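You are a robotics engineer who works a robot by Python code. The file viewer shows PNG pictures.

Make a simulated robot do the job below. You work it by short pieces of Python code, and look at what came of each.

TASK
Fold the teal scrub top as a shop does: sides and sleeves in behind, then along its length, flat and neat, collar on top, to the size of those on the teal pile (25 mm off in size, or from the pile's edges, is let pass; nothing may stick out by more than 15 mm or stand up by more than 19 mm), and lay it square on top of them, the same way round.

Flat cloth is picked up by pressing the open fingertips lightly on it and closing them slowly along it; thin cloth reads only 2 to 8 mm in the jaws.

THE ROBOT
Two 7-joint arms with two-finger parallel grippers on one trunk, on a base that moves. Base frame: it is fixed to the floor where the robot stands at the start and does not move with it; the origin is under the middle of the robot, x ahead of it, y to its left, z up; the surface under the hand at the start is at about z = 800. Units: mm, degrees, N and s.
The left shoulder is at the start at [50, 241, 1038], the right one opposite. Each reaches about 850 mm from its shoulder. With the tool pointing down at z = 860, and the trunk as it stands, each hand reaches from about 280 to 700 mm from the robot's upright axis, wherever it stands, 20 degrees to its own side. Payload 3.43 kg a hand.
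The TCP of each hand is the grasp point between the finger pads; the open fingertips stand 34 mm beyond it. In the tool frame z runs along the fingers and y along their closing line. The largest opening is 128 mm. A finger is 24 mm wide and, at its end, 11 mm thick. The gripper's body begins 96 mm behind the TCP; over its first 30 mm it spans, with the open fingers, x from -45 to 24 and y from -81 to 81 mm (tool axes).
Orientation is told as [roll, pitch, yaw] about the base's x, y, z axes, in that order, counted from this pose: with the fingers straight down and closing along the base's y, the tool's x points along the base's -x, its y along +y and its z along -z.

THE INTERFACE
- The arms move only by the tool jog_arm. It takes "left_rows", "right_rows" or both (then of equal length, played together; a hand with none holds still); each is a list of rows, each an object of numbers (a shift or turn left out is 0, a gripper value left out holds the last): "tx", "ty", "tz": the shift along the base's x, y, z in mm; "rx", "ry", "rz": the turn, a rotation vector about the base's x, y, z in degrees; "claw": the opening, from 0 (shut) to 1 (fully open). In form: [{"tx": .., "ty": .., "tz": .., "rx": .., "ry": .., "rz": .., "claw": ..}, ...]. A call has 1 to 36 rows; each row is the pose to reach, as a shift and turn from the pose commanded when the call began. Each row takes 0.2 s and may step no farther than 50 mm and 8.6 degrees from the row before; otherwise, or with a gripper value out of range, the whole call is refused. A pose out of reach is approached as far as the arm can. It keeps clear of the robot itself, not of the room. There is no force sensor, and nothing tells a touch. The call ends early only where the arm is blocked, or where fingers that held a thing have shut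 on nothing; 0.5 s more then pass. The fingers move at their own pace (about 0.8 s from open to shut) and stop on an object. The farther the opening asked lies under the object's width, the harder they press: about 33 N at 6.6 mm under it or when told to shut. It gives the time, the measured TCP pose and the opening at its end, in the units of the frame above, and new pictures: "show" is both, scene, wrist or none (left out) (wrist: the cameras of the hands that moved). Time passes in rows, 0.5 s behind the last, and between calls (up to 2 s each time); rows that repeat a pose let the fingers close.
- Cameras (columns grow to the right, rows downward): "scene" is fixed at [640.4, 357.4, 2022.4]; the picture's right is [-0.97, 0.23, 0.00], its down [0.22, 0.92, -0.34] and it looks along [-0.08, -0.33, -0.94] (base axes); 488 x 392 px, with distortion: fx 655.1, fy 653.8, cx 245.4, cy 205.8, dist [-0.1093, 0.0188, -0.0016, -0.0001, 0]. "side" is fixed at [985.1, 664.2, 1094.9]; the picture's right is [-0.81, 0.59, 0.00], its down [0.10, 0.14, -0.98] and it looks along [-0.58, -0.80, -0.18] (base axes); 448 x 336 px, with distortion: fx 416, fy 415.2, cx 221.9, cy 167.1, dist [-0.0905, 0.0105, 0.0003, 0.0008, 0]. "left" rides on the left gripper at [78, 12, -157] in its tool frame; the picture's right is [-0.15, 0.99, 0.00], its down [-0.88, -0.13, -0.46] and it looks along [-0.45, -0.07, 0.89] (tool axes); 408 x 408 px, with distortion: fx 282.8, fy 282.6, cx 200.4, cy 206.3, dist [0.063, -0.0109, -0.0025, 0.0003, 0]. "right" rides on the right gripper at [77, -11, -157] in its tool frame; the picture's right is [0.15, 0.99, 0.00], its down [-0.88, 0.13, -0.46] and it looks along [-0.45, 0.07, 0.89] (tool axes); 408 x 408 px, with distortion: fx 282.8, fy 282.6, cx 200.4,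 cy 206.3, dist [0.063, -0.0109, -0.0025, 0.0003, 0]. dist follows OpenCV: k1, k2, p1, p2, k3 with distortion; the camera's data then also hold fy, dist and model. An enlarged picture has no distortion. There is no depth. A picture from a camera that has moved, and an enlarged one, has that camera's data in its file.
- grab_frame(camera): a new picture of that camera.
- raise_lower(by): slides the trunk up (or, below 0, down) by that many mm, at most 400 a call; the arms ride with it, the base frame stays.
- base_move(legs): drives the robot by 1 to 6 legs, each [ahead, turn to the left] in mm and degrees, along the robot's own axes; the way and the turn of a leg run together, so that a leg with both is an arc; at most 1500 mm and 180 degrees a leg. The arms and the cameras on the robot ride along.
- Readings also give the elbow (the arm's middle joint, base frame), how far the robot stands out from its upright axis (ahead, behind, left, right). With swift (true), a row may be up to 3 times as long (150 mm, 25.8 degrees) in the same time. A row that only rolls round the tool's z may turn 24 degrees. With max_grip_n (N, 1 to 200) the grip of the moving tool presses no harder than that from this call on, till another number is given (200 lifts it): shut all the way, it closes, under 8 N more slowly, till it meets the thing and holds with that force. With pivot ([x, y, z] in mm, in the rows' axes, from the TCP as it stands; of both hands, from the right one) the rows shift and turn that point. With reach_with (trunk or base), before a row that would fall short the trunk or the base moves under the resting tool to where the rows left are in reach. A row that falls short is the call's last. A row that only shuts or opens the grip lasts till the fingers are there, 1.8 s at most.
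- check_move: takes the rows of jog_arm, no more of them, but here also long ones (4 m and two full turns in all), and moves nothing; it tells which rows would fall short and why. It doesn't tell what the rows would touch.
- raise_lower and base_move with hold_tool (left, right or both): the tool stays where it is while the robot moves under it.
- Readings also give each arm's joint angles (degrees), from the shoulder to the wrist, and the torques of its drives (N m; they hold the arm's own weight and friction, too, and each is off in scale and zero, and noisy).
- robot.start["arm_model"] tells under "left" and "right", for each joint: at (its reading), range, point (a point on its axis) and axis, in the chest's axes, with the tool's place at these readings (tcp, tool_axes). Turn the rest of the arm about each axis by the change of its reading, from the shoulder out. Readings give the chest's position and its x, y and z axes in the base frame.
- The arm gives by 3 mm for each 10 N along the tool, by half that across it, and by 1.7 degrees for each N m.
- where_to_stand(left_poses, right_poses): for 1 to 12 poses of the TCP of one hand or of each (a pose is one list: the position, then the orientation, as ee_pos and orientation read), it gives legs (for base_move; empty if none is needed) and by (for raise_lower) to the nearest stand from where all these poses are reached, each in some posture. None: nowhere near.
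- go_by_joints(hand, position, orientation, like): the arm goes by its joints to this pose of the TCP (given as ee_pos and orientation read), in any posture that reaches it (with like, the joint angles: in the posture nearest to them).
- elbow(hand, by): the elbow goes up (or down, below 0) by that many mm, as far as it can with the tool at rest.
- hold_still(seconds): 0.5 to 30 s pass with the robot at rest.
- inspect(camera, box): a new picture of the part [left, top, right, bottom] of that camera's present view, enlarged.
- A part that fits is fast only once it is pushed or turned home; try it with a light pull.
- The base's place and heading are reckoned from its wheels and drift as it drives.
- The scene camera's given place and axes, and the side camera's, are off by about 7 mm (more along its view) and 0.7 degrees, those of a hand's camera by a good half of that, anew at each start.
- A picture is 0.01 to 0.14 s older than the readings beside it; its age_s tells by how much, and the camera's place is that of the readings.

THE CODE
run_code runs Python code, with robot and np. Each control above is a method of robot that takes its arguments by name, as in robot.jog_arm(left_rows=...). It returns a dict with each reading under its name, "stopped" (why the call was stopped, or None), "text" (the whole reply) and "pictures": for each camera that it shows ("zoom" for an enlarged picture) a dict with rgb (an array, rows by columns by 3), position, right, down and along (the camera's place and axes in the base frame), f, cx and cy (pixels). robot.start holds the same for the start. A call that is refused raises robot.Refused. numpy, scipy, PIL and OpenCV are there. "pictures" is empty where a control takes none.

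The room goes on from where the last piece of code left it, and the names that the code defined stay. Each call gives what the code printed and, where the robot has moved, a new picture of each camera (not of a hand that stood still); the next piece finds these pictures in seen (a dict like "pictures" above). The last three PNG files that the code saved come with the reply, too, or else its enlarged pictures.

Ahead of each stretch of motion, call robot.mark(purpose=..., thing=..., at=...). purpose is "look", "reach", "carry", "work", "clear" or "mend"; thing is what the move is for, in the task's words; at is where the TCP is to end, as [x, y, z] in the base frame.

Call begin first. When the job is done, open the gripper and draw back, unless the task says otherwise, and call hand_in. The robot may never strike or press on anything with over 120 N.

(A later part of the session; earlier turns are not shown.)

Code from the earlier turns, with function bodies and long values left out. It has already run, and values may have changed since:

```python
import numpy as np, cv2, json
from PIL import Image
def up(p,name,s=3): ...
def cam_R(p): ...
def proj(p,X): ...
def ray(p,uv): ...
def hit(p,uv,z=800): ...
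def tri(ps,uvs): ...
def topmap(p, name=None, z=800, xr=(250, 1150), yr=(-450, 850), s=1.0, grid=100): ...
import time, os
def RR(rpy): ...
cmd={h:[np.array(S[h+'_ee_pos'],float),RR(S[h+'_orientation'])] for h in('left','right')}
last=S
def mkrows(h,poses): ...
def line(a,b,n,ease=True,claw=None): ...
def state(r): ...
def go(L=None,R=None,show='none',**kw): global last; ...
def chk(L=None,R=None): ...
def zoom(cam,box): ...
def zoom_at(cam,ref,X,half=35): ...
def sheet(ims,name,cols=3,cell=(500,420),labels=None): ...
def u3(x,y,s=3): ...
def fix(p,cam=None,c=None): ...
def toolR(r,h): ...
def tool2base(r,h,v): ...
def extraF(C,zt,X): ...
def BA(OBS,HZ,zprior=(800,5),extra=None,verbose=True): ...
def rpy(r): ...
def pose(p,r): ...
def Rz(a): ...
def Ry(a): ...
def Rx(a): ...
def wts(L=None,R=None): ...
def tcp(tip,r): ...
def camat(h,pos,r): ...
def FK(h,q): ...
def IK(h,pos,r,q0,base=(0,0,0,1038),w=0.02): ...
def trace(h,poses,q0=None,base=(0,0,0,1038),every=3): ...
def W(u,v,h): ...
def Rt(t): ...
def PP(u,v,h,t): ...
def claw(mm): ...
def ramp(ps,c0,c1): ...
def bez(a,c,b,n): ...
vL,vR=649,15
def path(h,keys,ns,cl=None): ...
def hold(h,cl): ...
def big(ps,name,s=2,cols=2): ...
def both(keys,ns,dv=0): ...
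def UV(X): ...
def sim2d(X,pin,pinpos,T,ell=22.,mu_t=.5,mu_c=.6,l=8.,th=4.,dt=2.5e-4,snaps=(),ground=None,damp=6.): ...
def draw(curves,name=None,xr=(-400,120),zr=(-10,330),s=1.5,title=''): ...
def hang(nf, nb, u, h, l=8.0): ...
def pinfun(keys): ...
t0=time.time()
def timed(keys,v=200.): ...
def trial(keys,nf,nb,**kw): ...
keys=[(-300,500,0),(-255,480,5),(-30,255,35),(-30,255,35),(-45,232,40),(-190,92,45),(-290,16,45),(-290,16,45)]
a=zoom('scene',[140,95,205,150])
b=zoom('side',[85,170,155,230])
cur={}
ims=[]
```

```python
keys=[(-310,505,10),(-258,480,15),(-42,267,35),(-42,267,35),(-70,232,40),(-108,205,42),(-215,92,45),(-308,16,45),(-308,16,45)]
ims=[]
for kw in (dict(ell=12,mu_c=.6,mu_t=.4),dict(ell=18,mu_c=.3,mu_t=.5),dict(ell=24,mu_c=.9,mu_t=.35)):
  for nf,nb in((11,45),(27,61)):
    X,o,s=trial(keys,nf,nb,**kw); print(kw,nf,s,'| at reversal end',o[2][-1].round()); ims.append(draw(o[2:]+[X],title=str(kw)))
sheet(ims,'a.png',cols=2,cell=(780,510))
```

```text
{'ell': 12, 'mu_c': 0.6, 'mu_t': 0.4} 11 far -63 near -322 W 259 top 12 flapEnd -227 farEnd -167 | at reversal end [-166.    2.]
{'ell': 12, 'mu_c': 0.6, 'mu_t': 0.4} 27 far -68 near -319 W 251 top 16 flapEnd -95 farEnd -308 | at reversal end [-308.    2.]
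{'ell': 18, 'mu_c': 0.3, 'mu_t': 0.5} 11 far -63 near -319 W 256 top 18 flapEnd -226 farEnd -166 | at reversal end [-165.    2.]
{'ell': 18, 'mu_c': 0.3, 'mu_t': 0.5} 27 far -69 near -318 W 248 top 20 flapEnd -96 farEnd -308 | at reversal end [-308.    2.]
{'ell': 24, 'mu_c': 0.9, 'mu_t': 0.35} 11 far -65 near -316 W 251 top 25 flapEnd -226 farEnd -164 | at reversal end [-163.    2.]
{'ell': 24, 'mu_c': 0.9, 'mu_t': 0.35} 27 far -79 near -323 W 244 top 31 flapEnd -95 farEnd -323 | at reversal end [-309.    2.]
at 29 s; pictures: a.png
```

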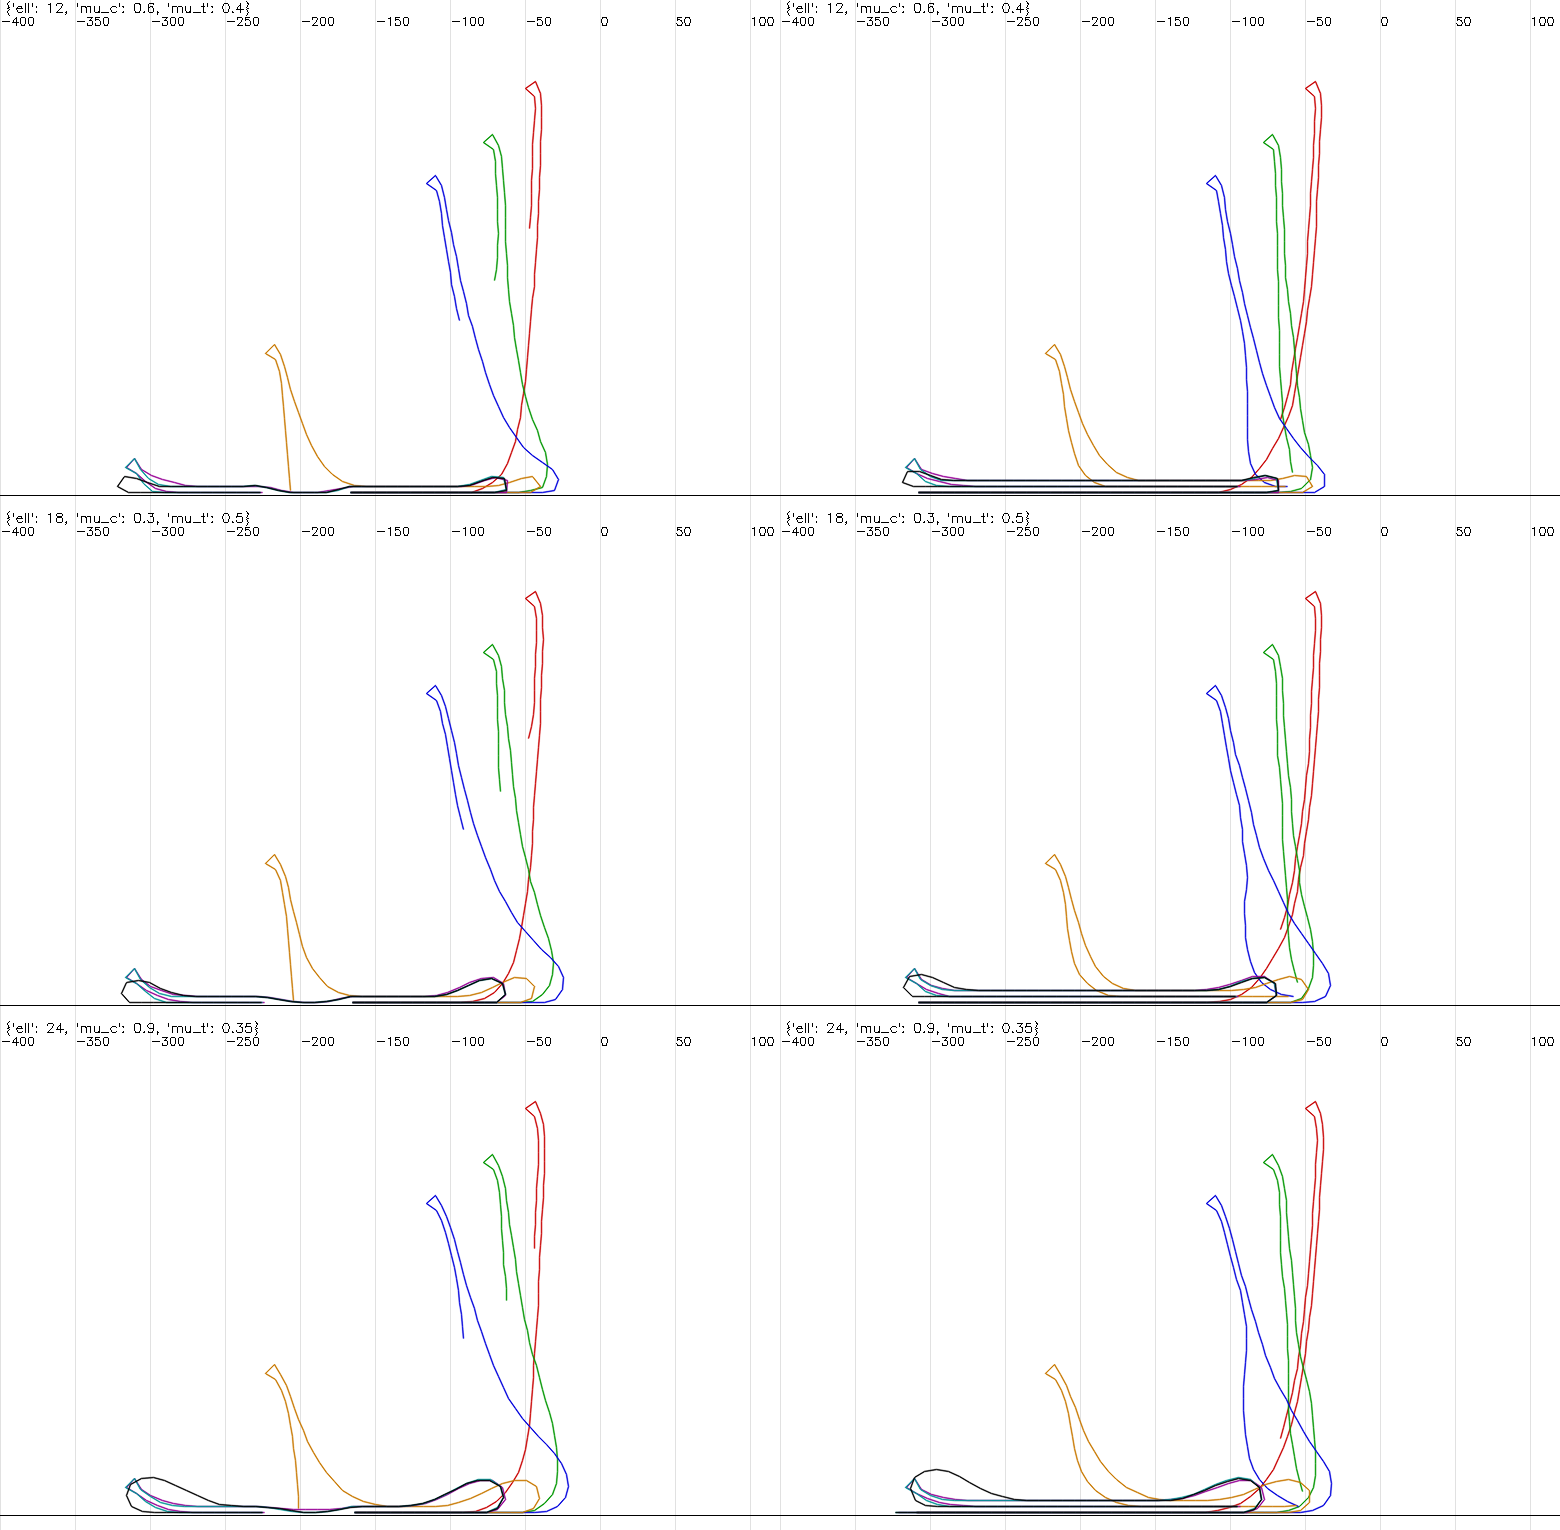

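```python
def resync(r):
    global last
    last=r
    for h in('left','right'): cmd[h]=[np.array(r[h+'_ee_pos'],float),RR(r[h+'_orientation'])]
def trunk(by,**kw):
    global last
    z0=last['chest position'][2]; r=robot.raise_lower(by=by,**kw); last=r
    dz=r['chest position'][2]-z0
    if not kw:
        for h in cmd: cmd[h][0]=cmd[h][0]+[0,0,dz]
    state(r); return r
def views(name='a.png',cams=('scene','side','left','right')):
    ps=[]
    for c in cams:
        p=robot.grab_frame(camera=c)['pictures'][c]; p['cam']=c; ps.append(p)
    big(ps,name); return dict(zip(cams,ps))
robot.mark(purpose='work',thing='teal scrub top: fold sides and sleeves in behind',at=[float(v) for v in PP(-305,vL,512,15)[0]])
r=trunk(150)
Lp,Rp=both([(-215,470,15),(-280,503,15),(-305,512,15)],[2,3,2],dv=1.5)
c=chk(Lp,Rp)
if 'every row' in c['text']:
    r=go(Lp,Rp); print(r['left_elbow'],r['right_elbow'])
    Vt=views()
```

```text
left [535.9, 384.9, 1279.3] [14.8, 0.1, -87.5] open 6.5 | cmd [ 535.2  385.2 1281.1] | q [138.2, 42.3, -112.9, 59.3, 109.8, -103.0, -73.4] tq [12.89, -5.75, 4.92, -3.86, -0.38, -0.04, -0.04]
right [565.3, -250.7, 1279.7] [14.8, -0.1, -87.3] open 6.1 | cmd [ 564.9 -251.1 1281.1] | q [138.1, 26.1, -118.8, 56.7, -58.1, 96.1, -67.8] tq [10.02, -2.85, 4.26, -2.53, -0.47, -0.23, -0.09]
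t 31.2 stopped None chest [0.3, 0.2, 1188.4] base [-1.9, 3.4, 0.1]
every row is in reach
left [404.8, 379.0, 1342.2] [14.9, 0.0, -87.5] open 6.5 | cmd [ 405.3  379.1 1343. ] | q [157.8, 51.6, -114.5, 77.3, 116.5, -115.1, -63.1] tq [7.65, -7.76, 4.59, -4.2, -0.44, -0.15, -0.02]
right [434.4, -257.5, 1342.2] [15.1, 0.1, -87.3] open 6.1 | cmd [ 435.1 -257.2 1343. ] | q [155.8, 37.2, -116.5, 77.4, -53.0, 105.1, -56.7] tq [6.64, -5.04, 3.92, -2.93, -0.48, -0.14, -0.1]
t 33.7 stopped None chest [-0.0, 0.0, 1187.4] base [-1.9, 3.4, 0.1]
[136.0, 473.0, 1376.0] [164.0, -415.0, 1419.0]
at 36 s; pictures: scene, right, left, side, a.png
```

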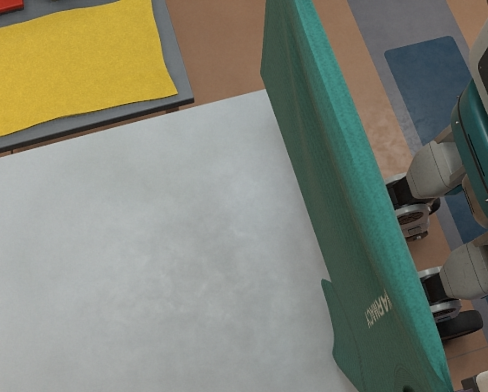

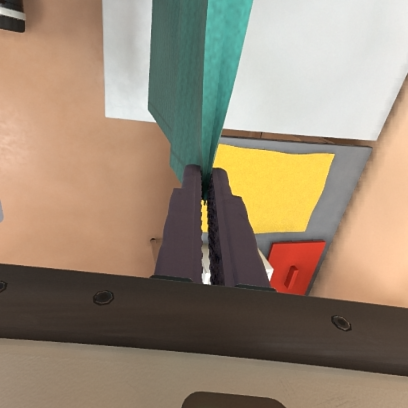

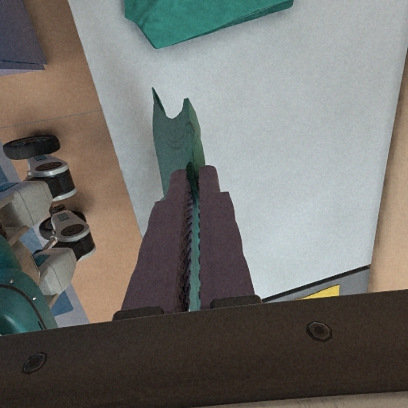

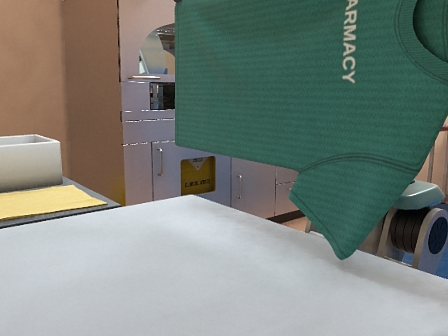

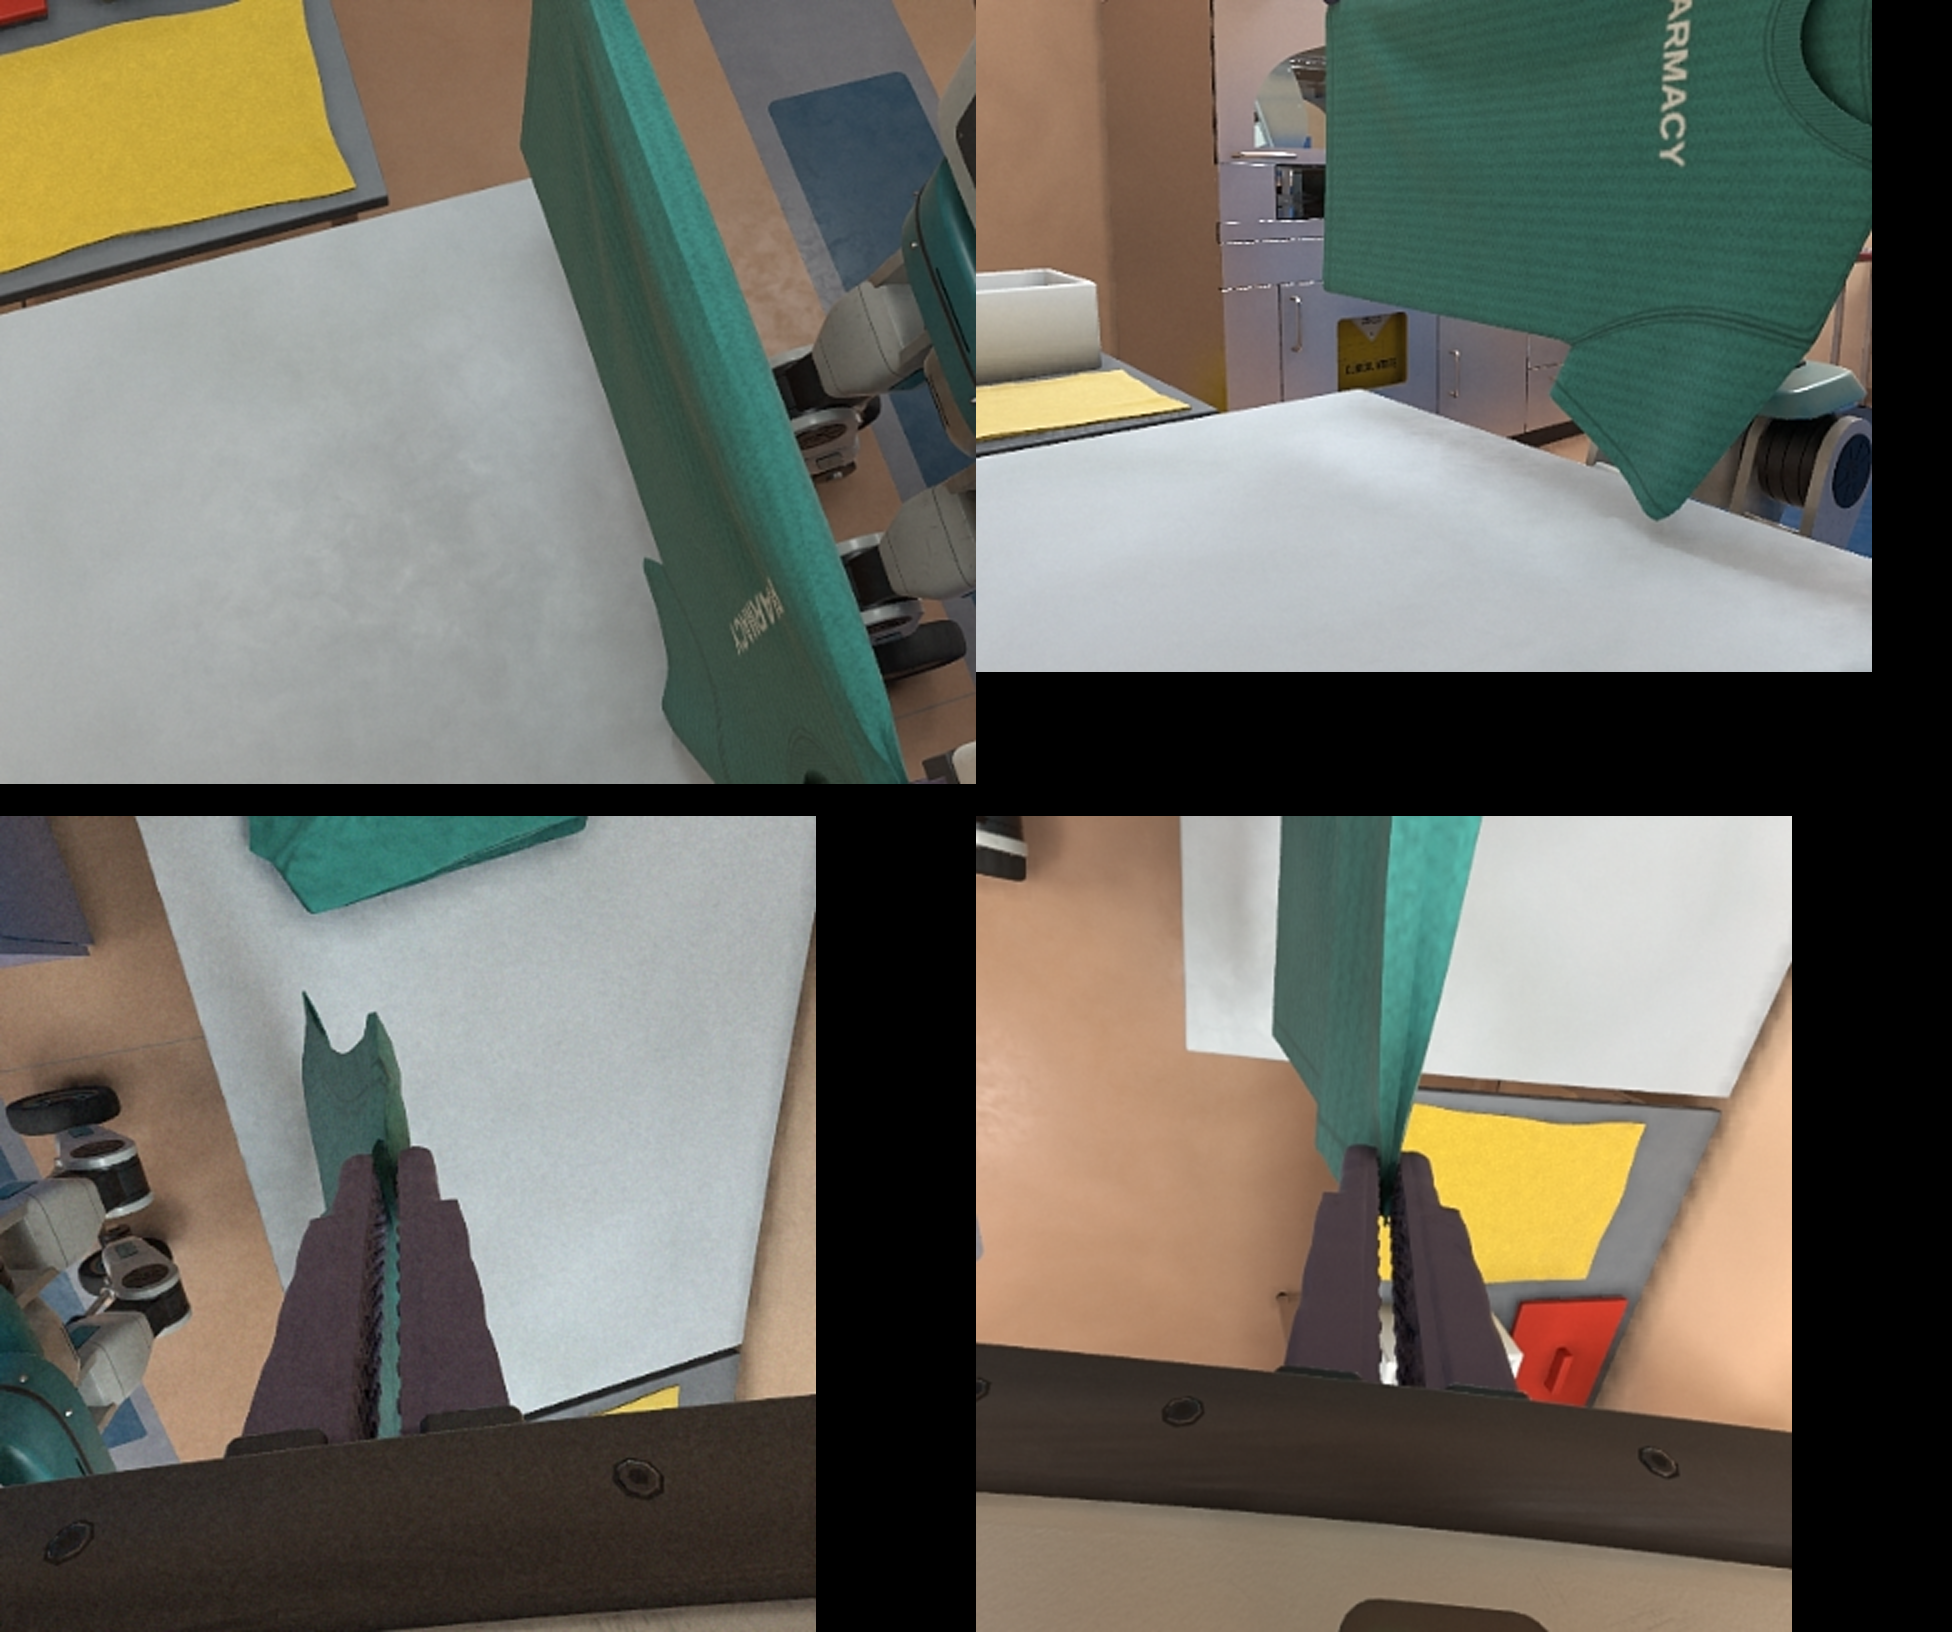

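```python
a=zoom('side',[280,150,390,275]); b=zoom('scene',[300,265,380,392]); c=zoom('side',[160,125,200,165]); d=zoom('scene',[240,55,290,95])
big([a,b,c,d],'a.png'); T1=(a,b,c,d)
for nm,u1,u2 in(('tip',(331,352),(341,260)),('hemF',(260.3,74),(174.5,145)),('slvLo',(322,279),(288,197))):
    X,e=tri([fix(Vt['scene']),fix(Vt['side'])],[u1,u2]); print(nm,UV(X),e)
```

```text
tip [-283.6  518.5   15.3] [array([2.4, 1.8]), array([-3.3, -0.2])]
hemF [-294.8   -4.4  156.2] [array([-0.3, -0.1]), array([0.2, 0. ])]
slvLo [-292.1  394.2   98.5] [array([-0.1, -0.1]), array([0.1, 0. ])]
at 36 s; pictures: a.png
```

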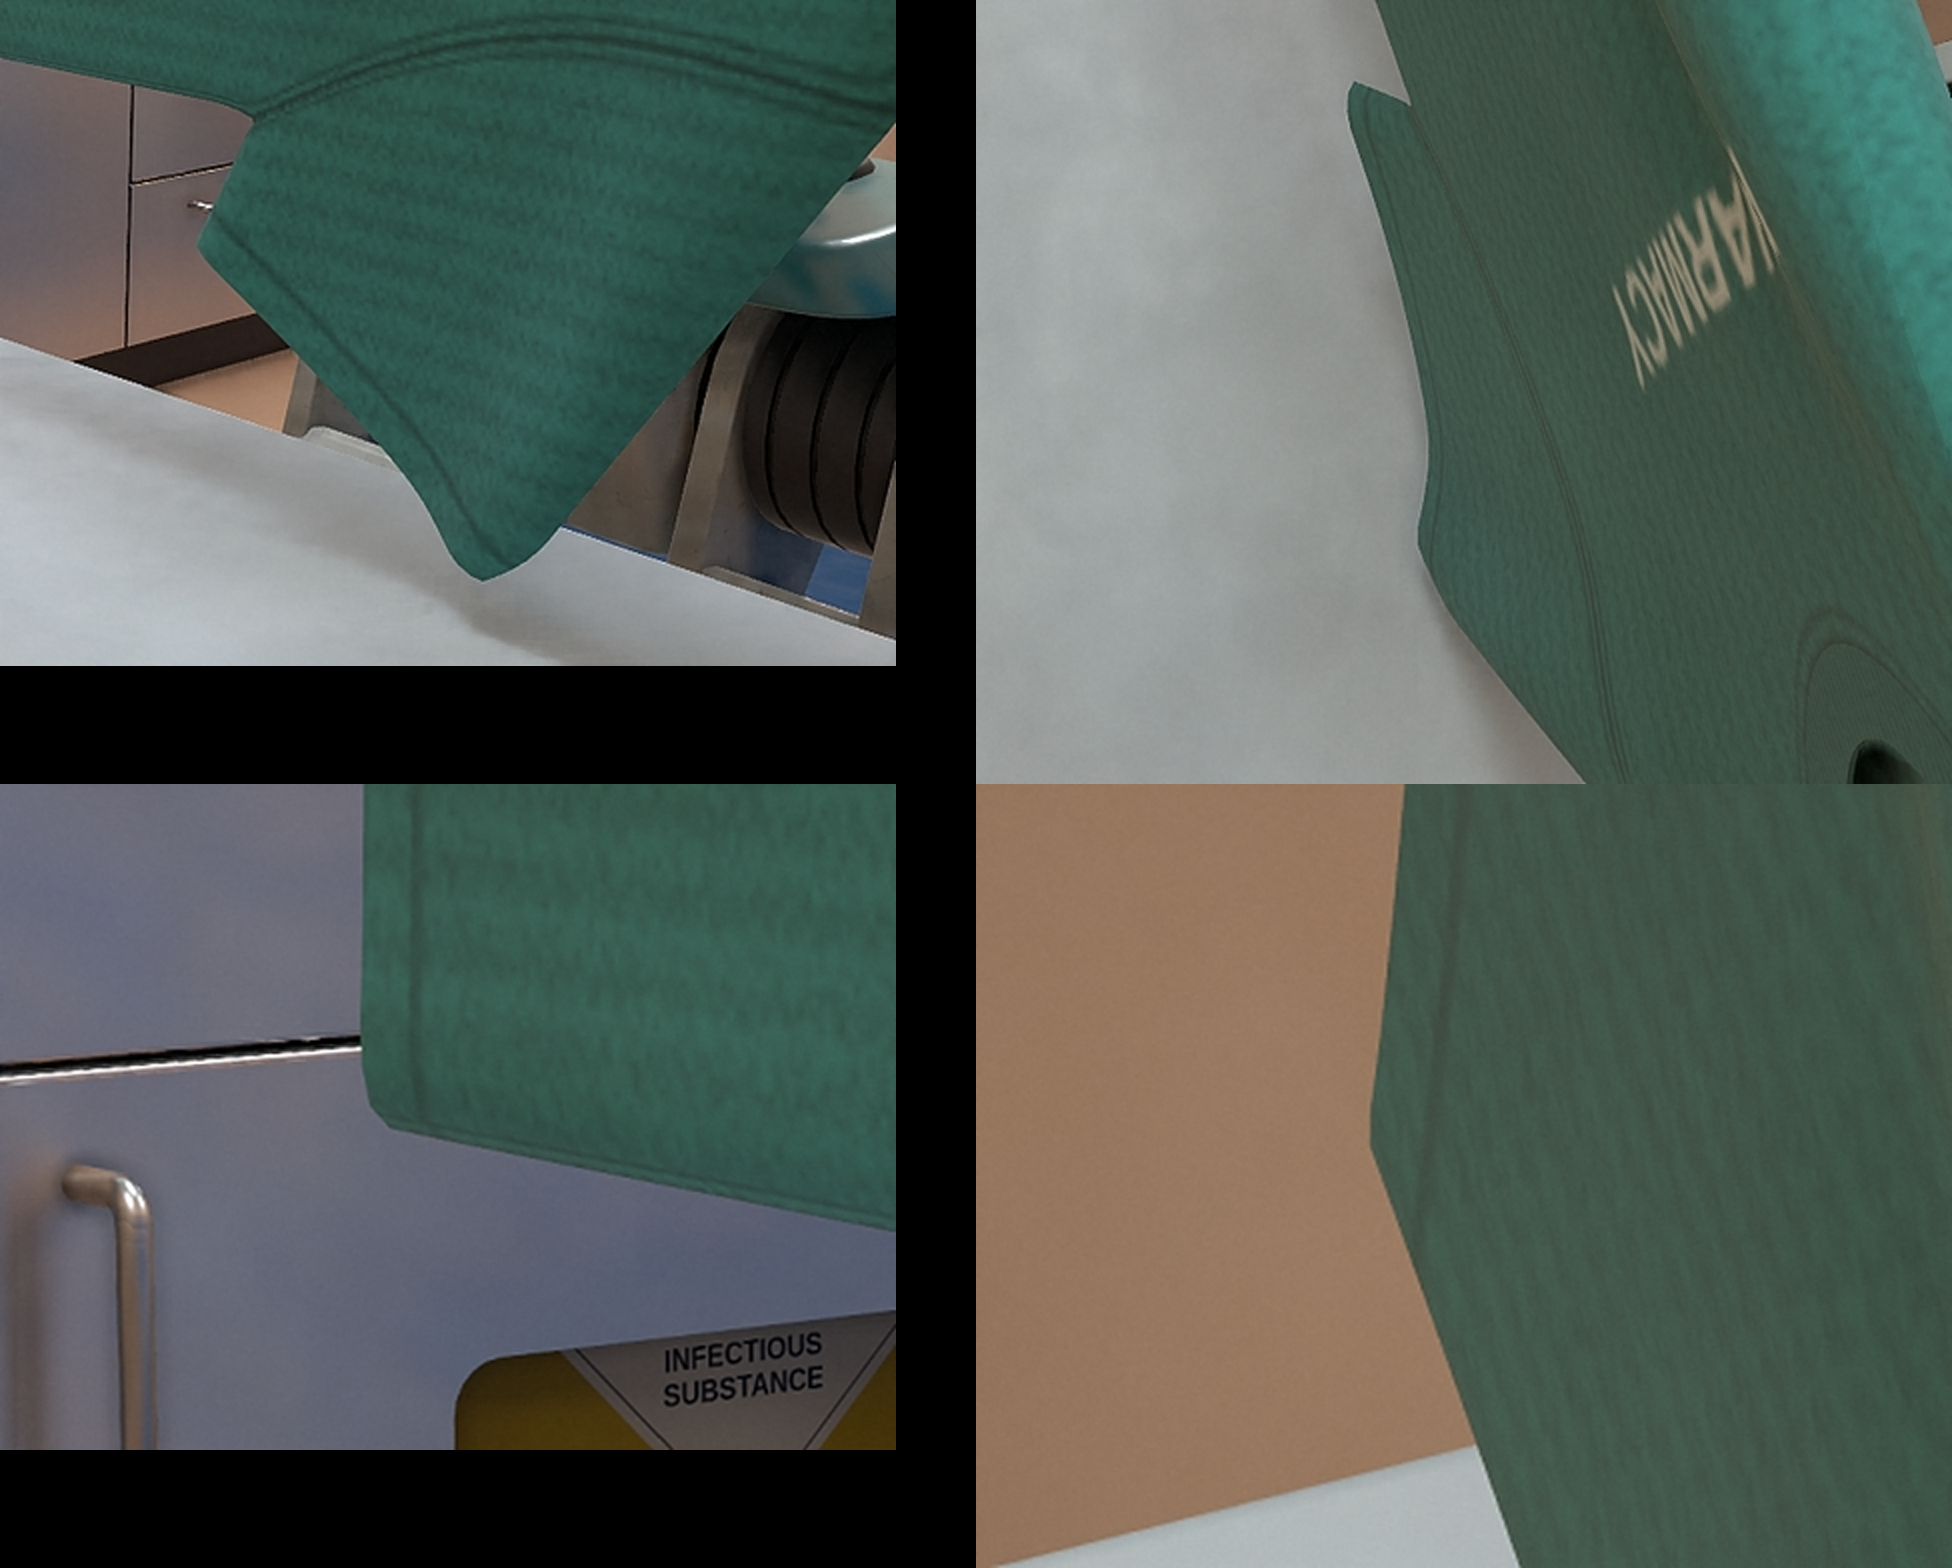

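```python
Lp,Rp=both([(-300,497,16),(-275,489,18),(-245,472,20),(-70,296,30),(-44,269,32)],[1,2,2,8,2],dv=1.5)
c=chk(Lp,Rp)
if 'every row' in c['text']:
    robot.mark(purpose='work',thing='teal scrub top: lay the far side and sleeve under',at=[float(v) for v in Lp[-1][0]])
    r=go(Lp,Rp); print(r['left_elbow'],r['right_elbow'])
    Vr=views()
```

```text
every row is in reach
left [656.1, 390.2, 1095.9] [32.1, 0.1, -87.4] open 6.5 | cmd [ 656.8  390.9 1096. ] | q [120.1, 49.3, -119.5, 73.4, 96.8, -60.6, -64.9] tq [14.87, -3.52, 5.96, -3.59, -0.6, 0.26, 0.02]
right [686.6, -245.3, 1095.4] [32.0, -0.1, -87.2] open 6.1 | cmd [ 686.6 -245.4 1096. ] | q [120.6, 30.4, -124.9, 69.9, -76.1, 55.6, -57.1] tq [11.68, -1.09, 5.0, -2.18, -0.72, -0.76, 0.0]
t 39.8 stopped None chest [-0.1, 0.0, 1188.6] base [-1.9, 3.4, 0.1]
[241.0, 465.0, 1288.0] [293.0, -384.0, 1319.0]
at 41 s; pictures: scene, right, left, side, a.png
```

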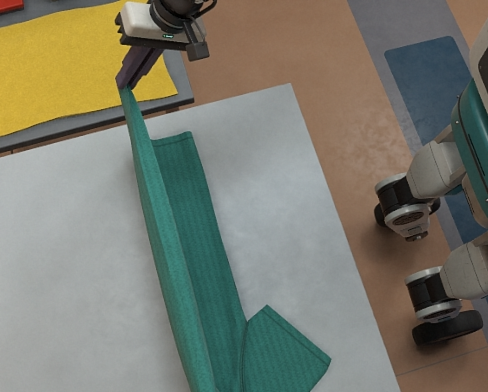

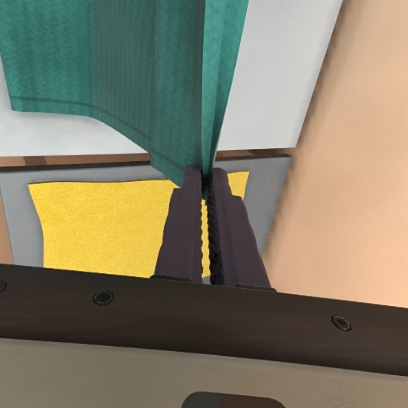

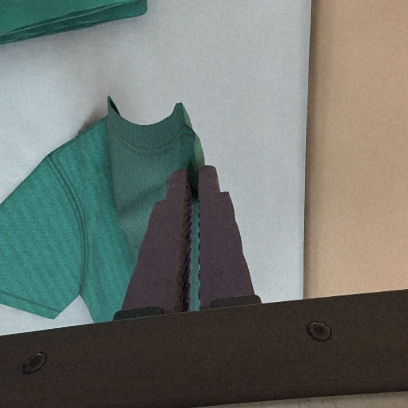

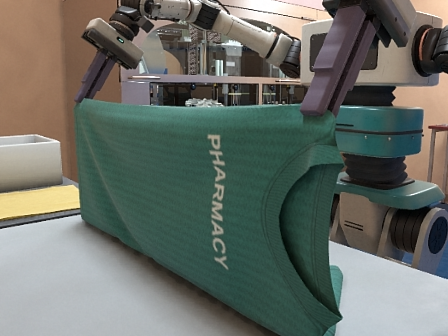

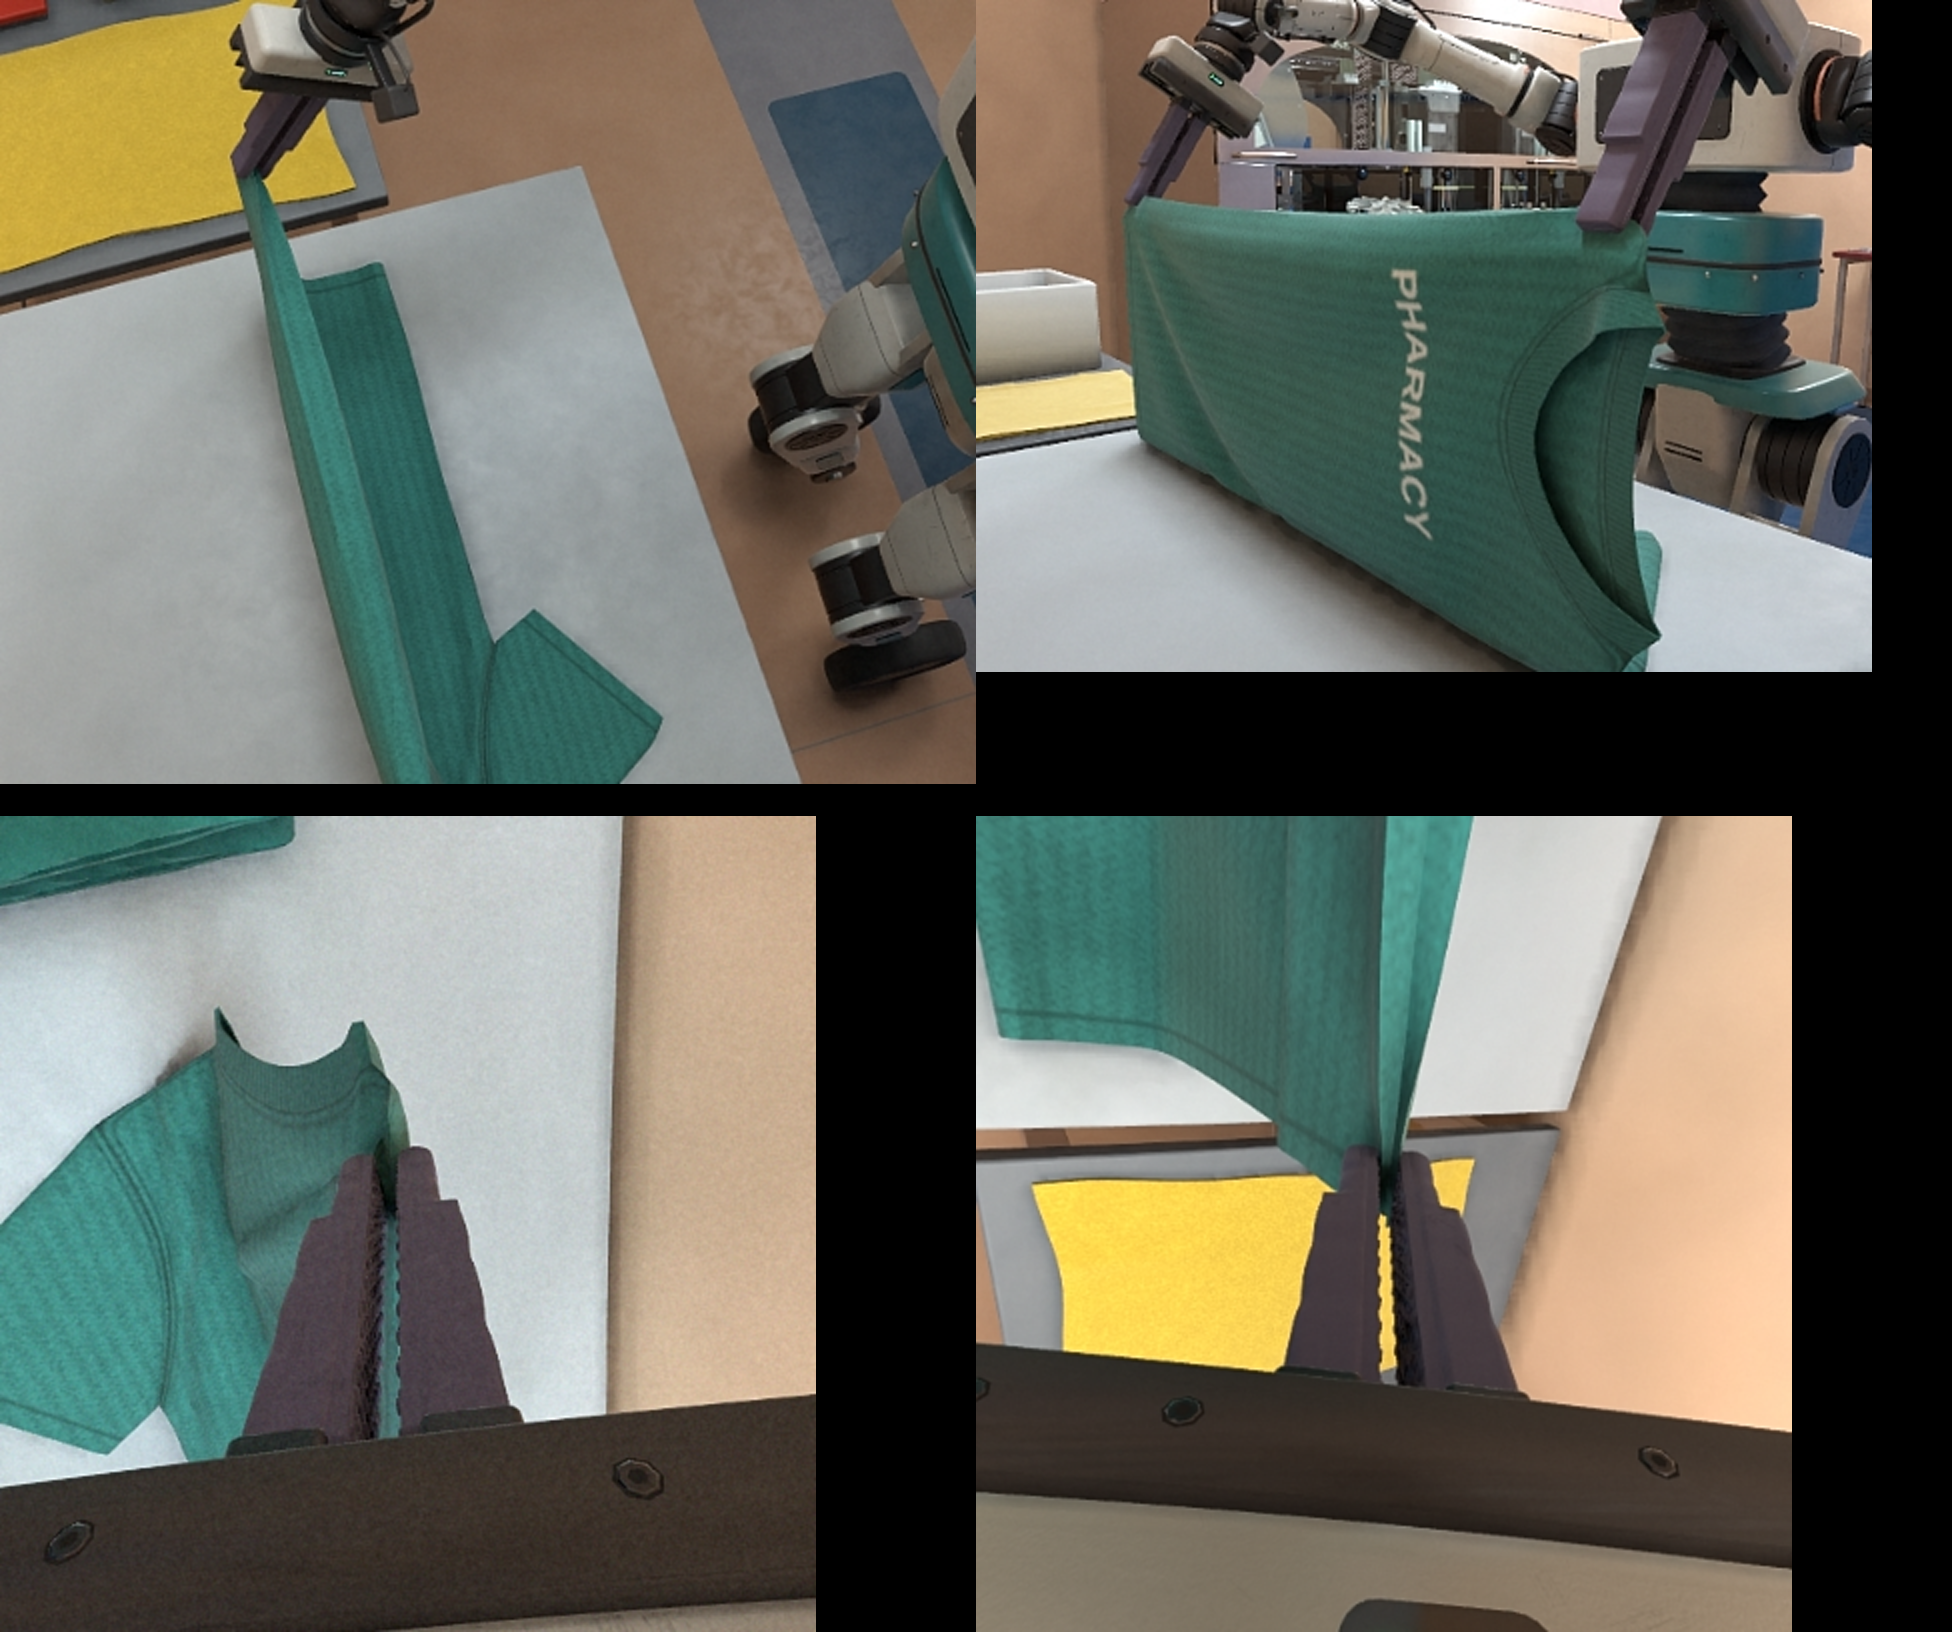

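```python
sc=fix(Vr['scene'])
for nm,uv in dict(hem=(383,263),mid=(432,440),pit=(494,643),slvLo=(534,609),tip=(662,719)).items(): print(nm,UV(hit(sc,u3(*uv,2),803)))
print('left: sh',UV(hit(fix(Vr['left']),u3(92,1127-816,2),803)),'pit',UV(hit(fix(Vr['left']),u3(160,1406-816,2),803)))
print('right: hem',UV(hit(fix(Vr['right']),u3(1001-976,1037-816,2),803)))
a=zoom('scene',[140,115,220,180]); b=zoom('scene',[180,280,340,392]); c=zoom('left',[40,80,220,260]); d=zoom('side',[280,90,380,180])
big([a,b,c,d],'a.png')
```

```text
hem [-147.8    0.5    4.8]
mid [-145.6  202.8    4.8]
pit [-148.1  413.8    4.8]
slvLo [-193.6  393.1    4.8]
tip [-277.5  525.7    4.8]
left: sh [-115.2  640.6    4.8] pit [-148.8  415.7    4.8]
right: hem [-147.     2.4    4.8]
at 41 s; pictures: a.png
```

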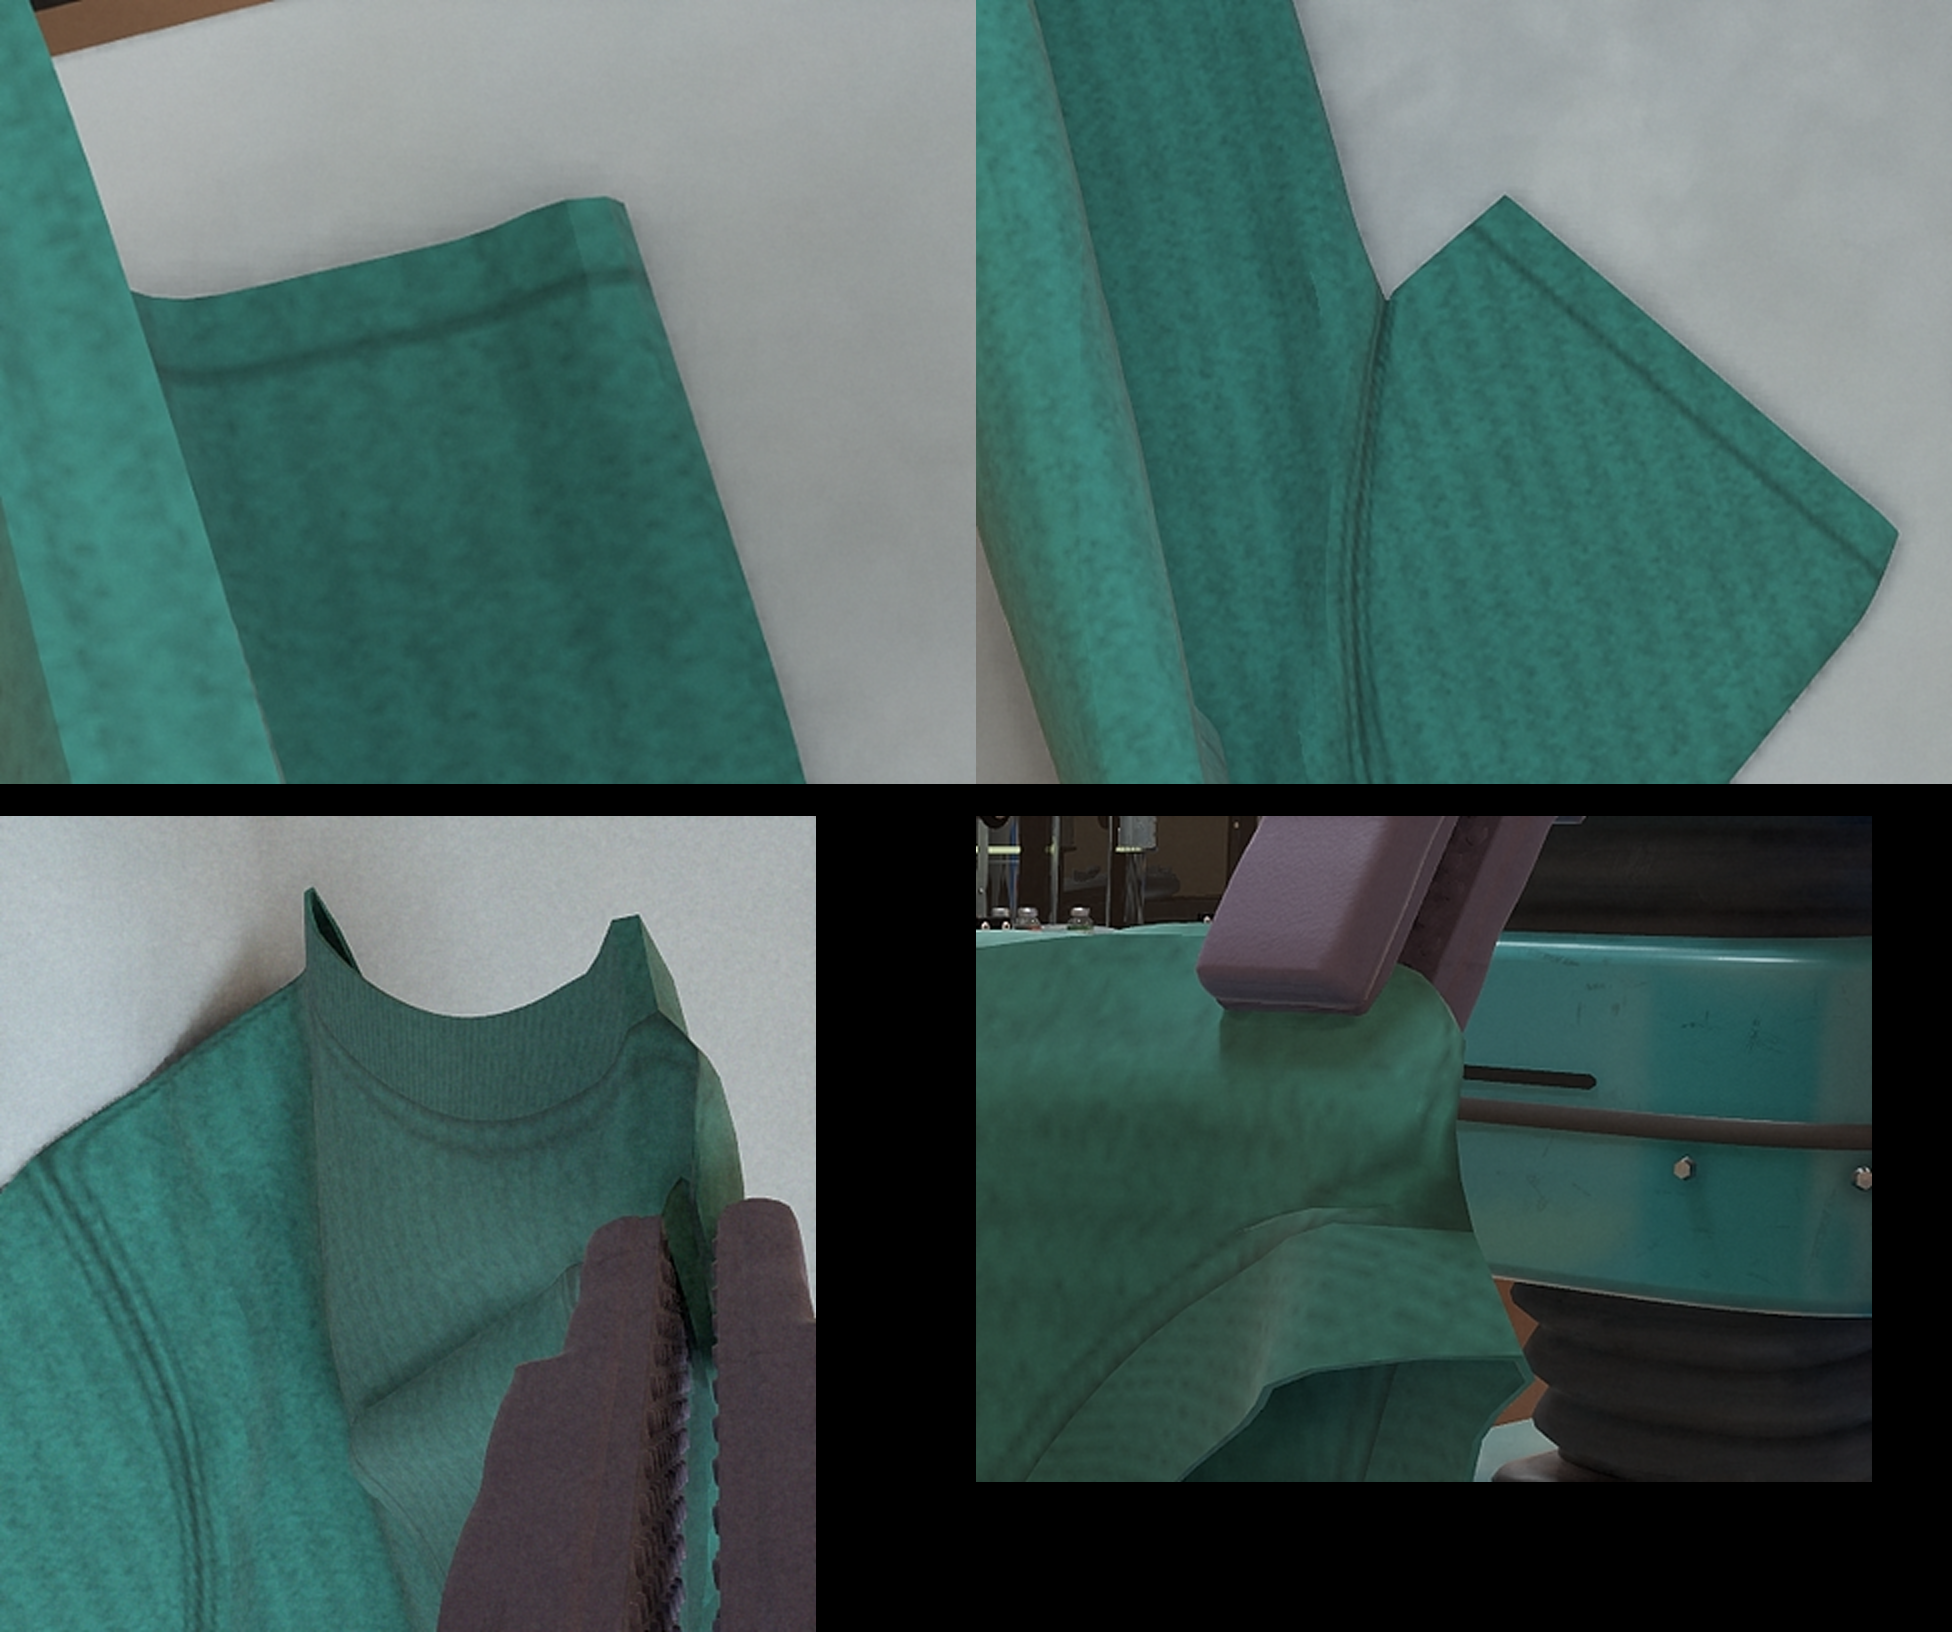

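```python
Lp,Rp=both([(-48,255,34),(-59,232,37),(-94,205,40),(-200,93,45),(-275,30,45),(-289,20,45)],[1,1,2,6,4,2],dv=1.5)
c=chk(Lp,Rp); trace('left',Lp,base=(0,0,0,1188),every=5); trace('right',Rp,base=(0,0,0,1188),every=5)
if 'every row' in c['text']:
    robot.mark(purpose='work',thing='teal scrub top: lay the front over, near side and sleeve under',at=[float(v) for v in Lp[-1][0]])
    r=go(Lp,Rp); print(r['left_elbow'],r['right_elbow'])
    Ve=views()
```

```text
right hand would fall short: row 14, 15, 16 (row 14: joint 5 at its end (1 is at the shoulder); short by 14.0 mm and 1.0 degrees; another posture of the arm reaches the last pose; with reach_with the robot looks for a place from which the rows are in reach)
l 0 [ 652.  391. 1081.] err 0.0 q [120, 52, -121, 78, 93, -57, -61] elb [ 233.  474. 1282.]
l 5 [567. 387. 991.] err 0.0 q [118, 71, -127, 109, 62, -47, -36] elb [ 158.  529. 1231.]
l 10 [476. 382. 899.] err 0.0 q [106, 85, -133, 125, 27, -43, -15] elb [  96.  548. 1187.]
l 15 [406. 379. 842.] err 0.0 q [97, 90, -141, 131, 2, -42, 0] elb [  64.  551. 1174.]
r 0 [ 682. -246. 1081.] err 0.0 q [121, 32, -127, 75, -80, 52, -52] elb [ 288. -393. 1318.]
r 5 [ 597. -250.  991.] err 0.0 q [121, 46, -135, 108, -120, 43, -14] elb [ 250. -454. 1293.]
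r 10 [ 506. -254.  899.] err 0.0 q [106, 57, -136, 126, -157, 52, 9] elb [ 229. -492. 1225.]
r 13 [ 450. -257.  852.] err 7.3 q [7, 57, -34, 131, -163, 66, -36] elb [  89. -494. 1012.]
r 14 [ 443. -257.  847.] err 9.5 q [-1, 52, -25, 131, -163, 66, -43] elb [  66. -479.  989.]
r 15 [ 436. -257.  842.] err 11.4 q [-7, 46, -17, 132, -163, 67, -51] elb [  42. -459.  967.]
at 41 s; pictures: scene, side
```

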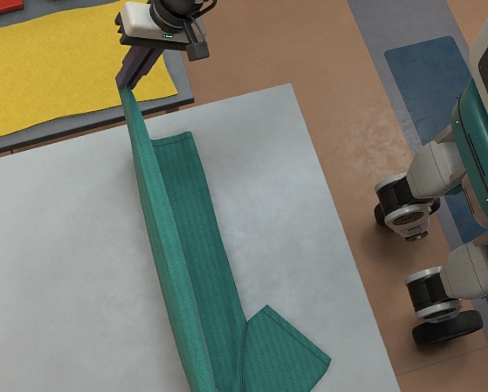

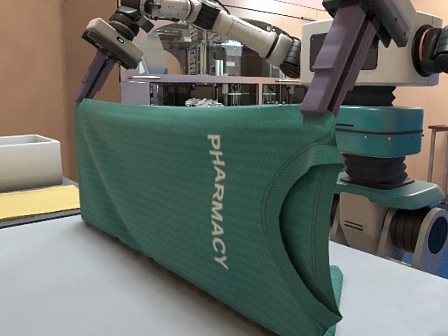

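```python
for t in (40,36,32,28):
    Lp,Rp=both([(-48,255,32),(-59,232,32),(-94,205,32),(-200,93,t),(-275,30,t),(-293,20,t),(-320,45,t),(-325,90,t-8)],[1,1,2,6,4,2,2,2],dv=1.5)
    print(t); c=chk(Lp,Rp)
    trace('right',Rp,base=(0,0,0,1188),every=17)
```

```text
40
every row is in reach
r 0 [ 683. -246. 1082.] err 0.0 q [120, 31, -126, 72, -77, 54, -55] elb [ 292. -388. 1316.]
r 17 [ 407. -259.  869.] err 0.0 q [72, 73, -107, 140, -163, 64, -4] elb [ 154. -531. 1148.]
r 19 [ 406. -259.  917.] err 0.0 q [83, 73, -101, 141, -136, 70, -16] elb [ 156. -533. 1171.]
36
every row is in reach
r 0 [ 683. -246. 1082.] err 0.0 q [120, 31, -126, 72, -77, 54, -55] elb [ 292. -388. 1316.]
r 17 [ 409. -258.  871.] err 0.0 q [107, 63, -142, 138, -156, 58, 7] elb [ 198. -512. 1217.]
r 19 [ 408. -258.  918.] err 0.0 q [121, 64, -140, 138, -128, 58, -8] elb [ 185. -513. 1252.]
32
every row is in reach
r 0 [ 683. -246. 1082.] err 0.0 q [120, 31, -126, 72, -77, 54, -55] elb [ 292. -388. 1316.]
r 17 [ 411. -258.  872.] err 0.0 q [111, 61, -143, 136, -147, 56, 4] elb [ 205. -507. 1230.]
r 19 [ 410. -258.  919.] err 0.0 q [124, 61, -141, 135, -119, 57, -12] elb [ 193. -506. 1265.]
28
every row is in reach
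r 0 [ 683. -246. 1082.] err 0.0 q [120, 31, -126, 72, -77, 54, -55] elb [ 292. -388. 1316.]
r 17 [ 413. -258.  873.] err 0.0 q [114, 59, -144, 134, -138, 53, 0] elb [ 212. -500. 1244.]
r 19 [ 412. -258.  920.] err 0.0 q [125, 58, -141, 132, -111, 56, -16] elb [ 201. -497. 1276.]
at 41 s; pictures: scene, side
```

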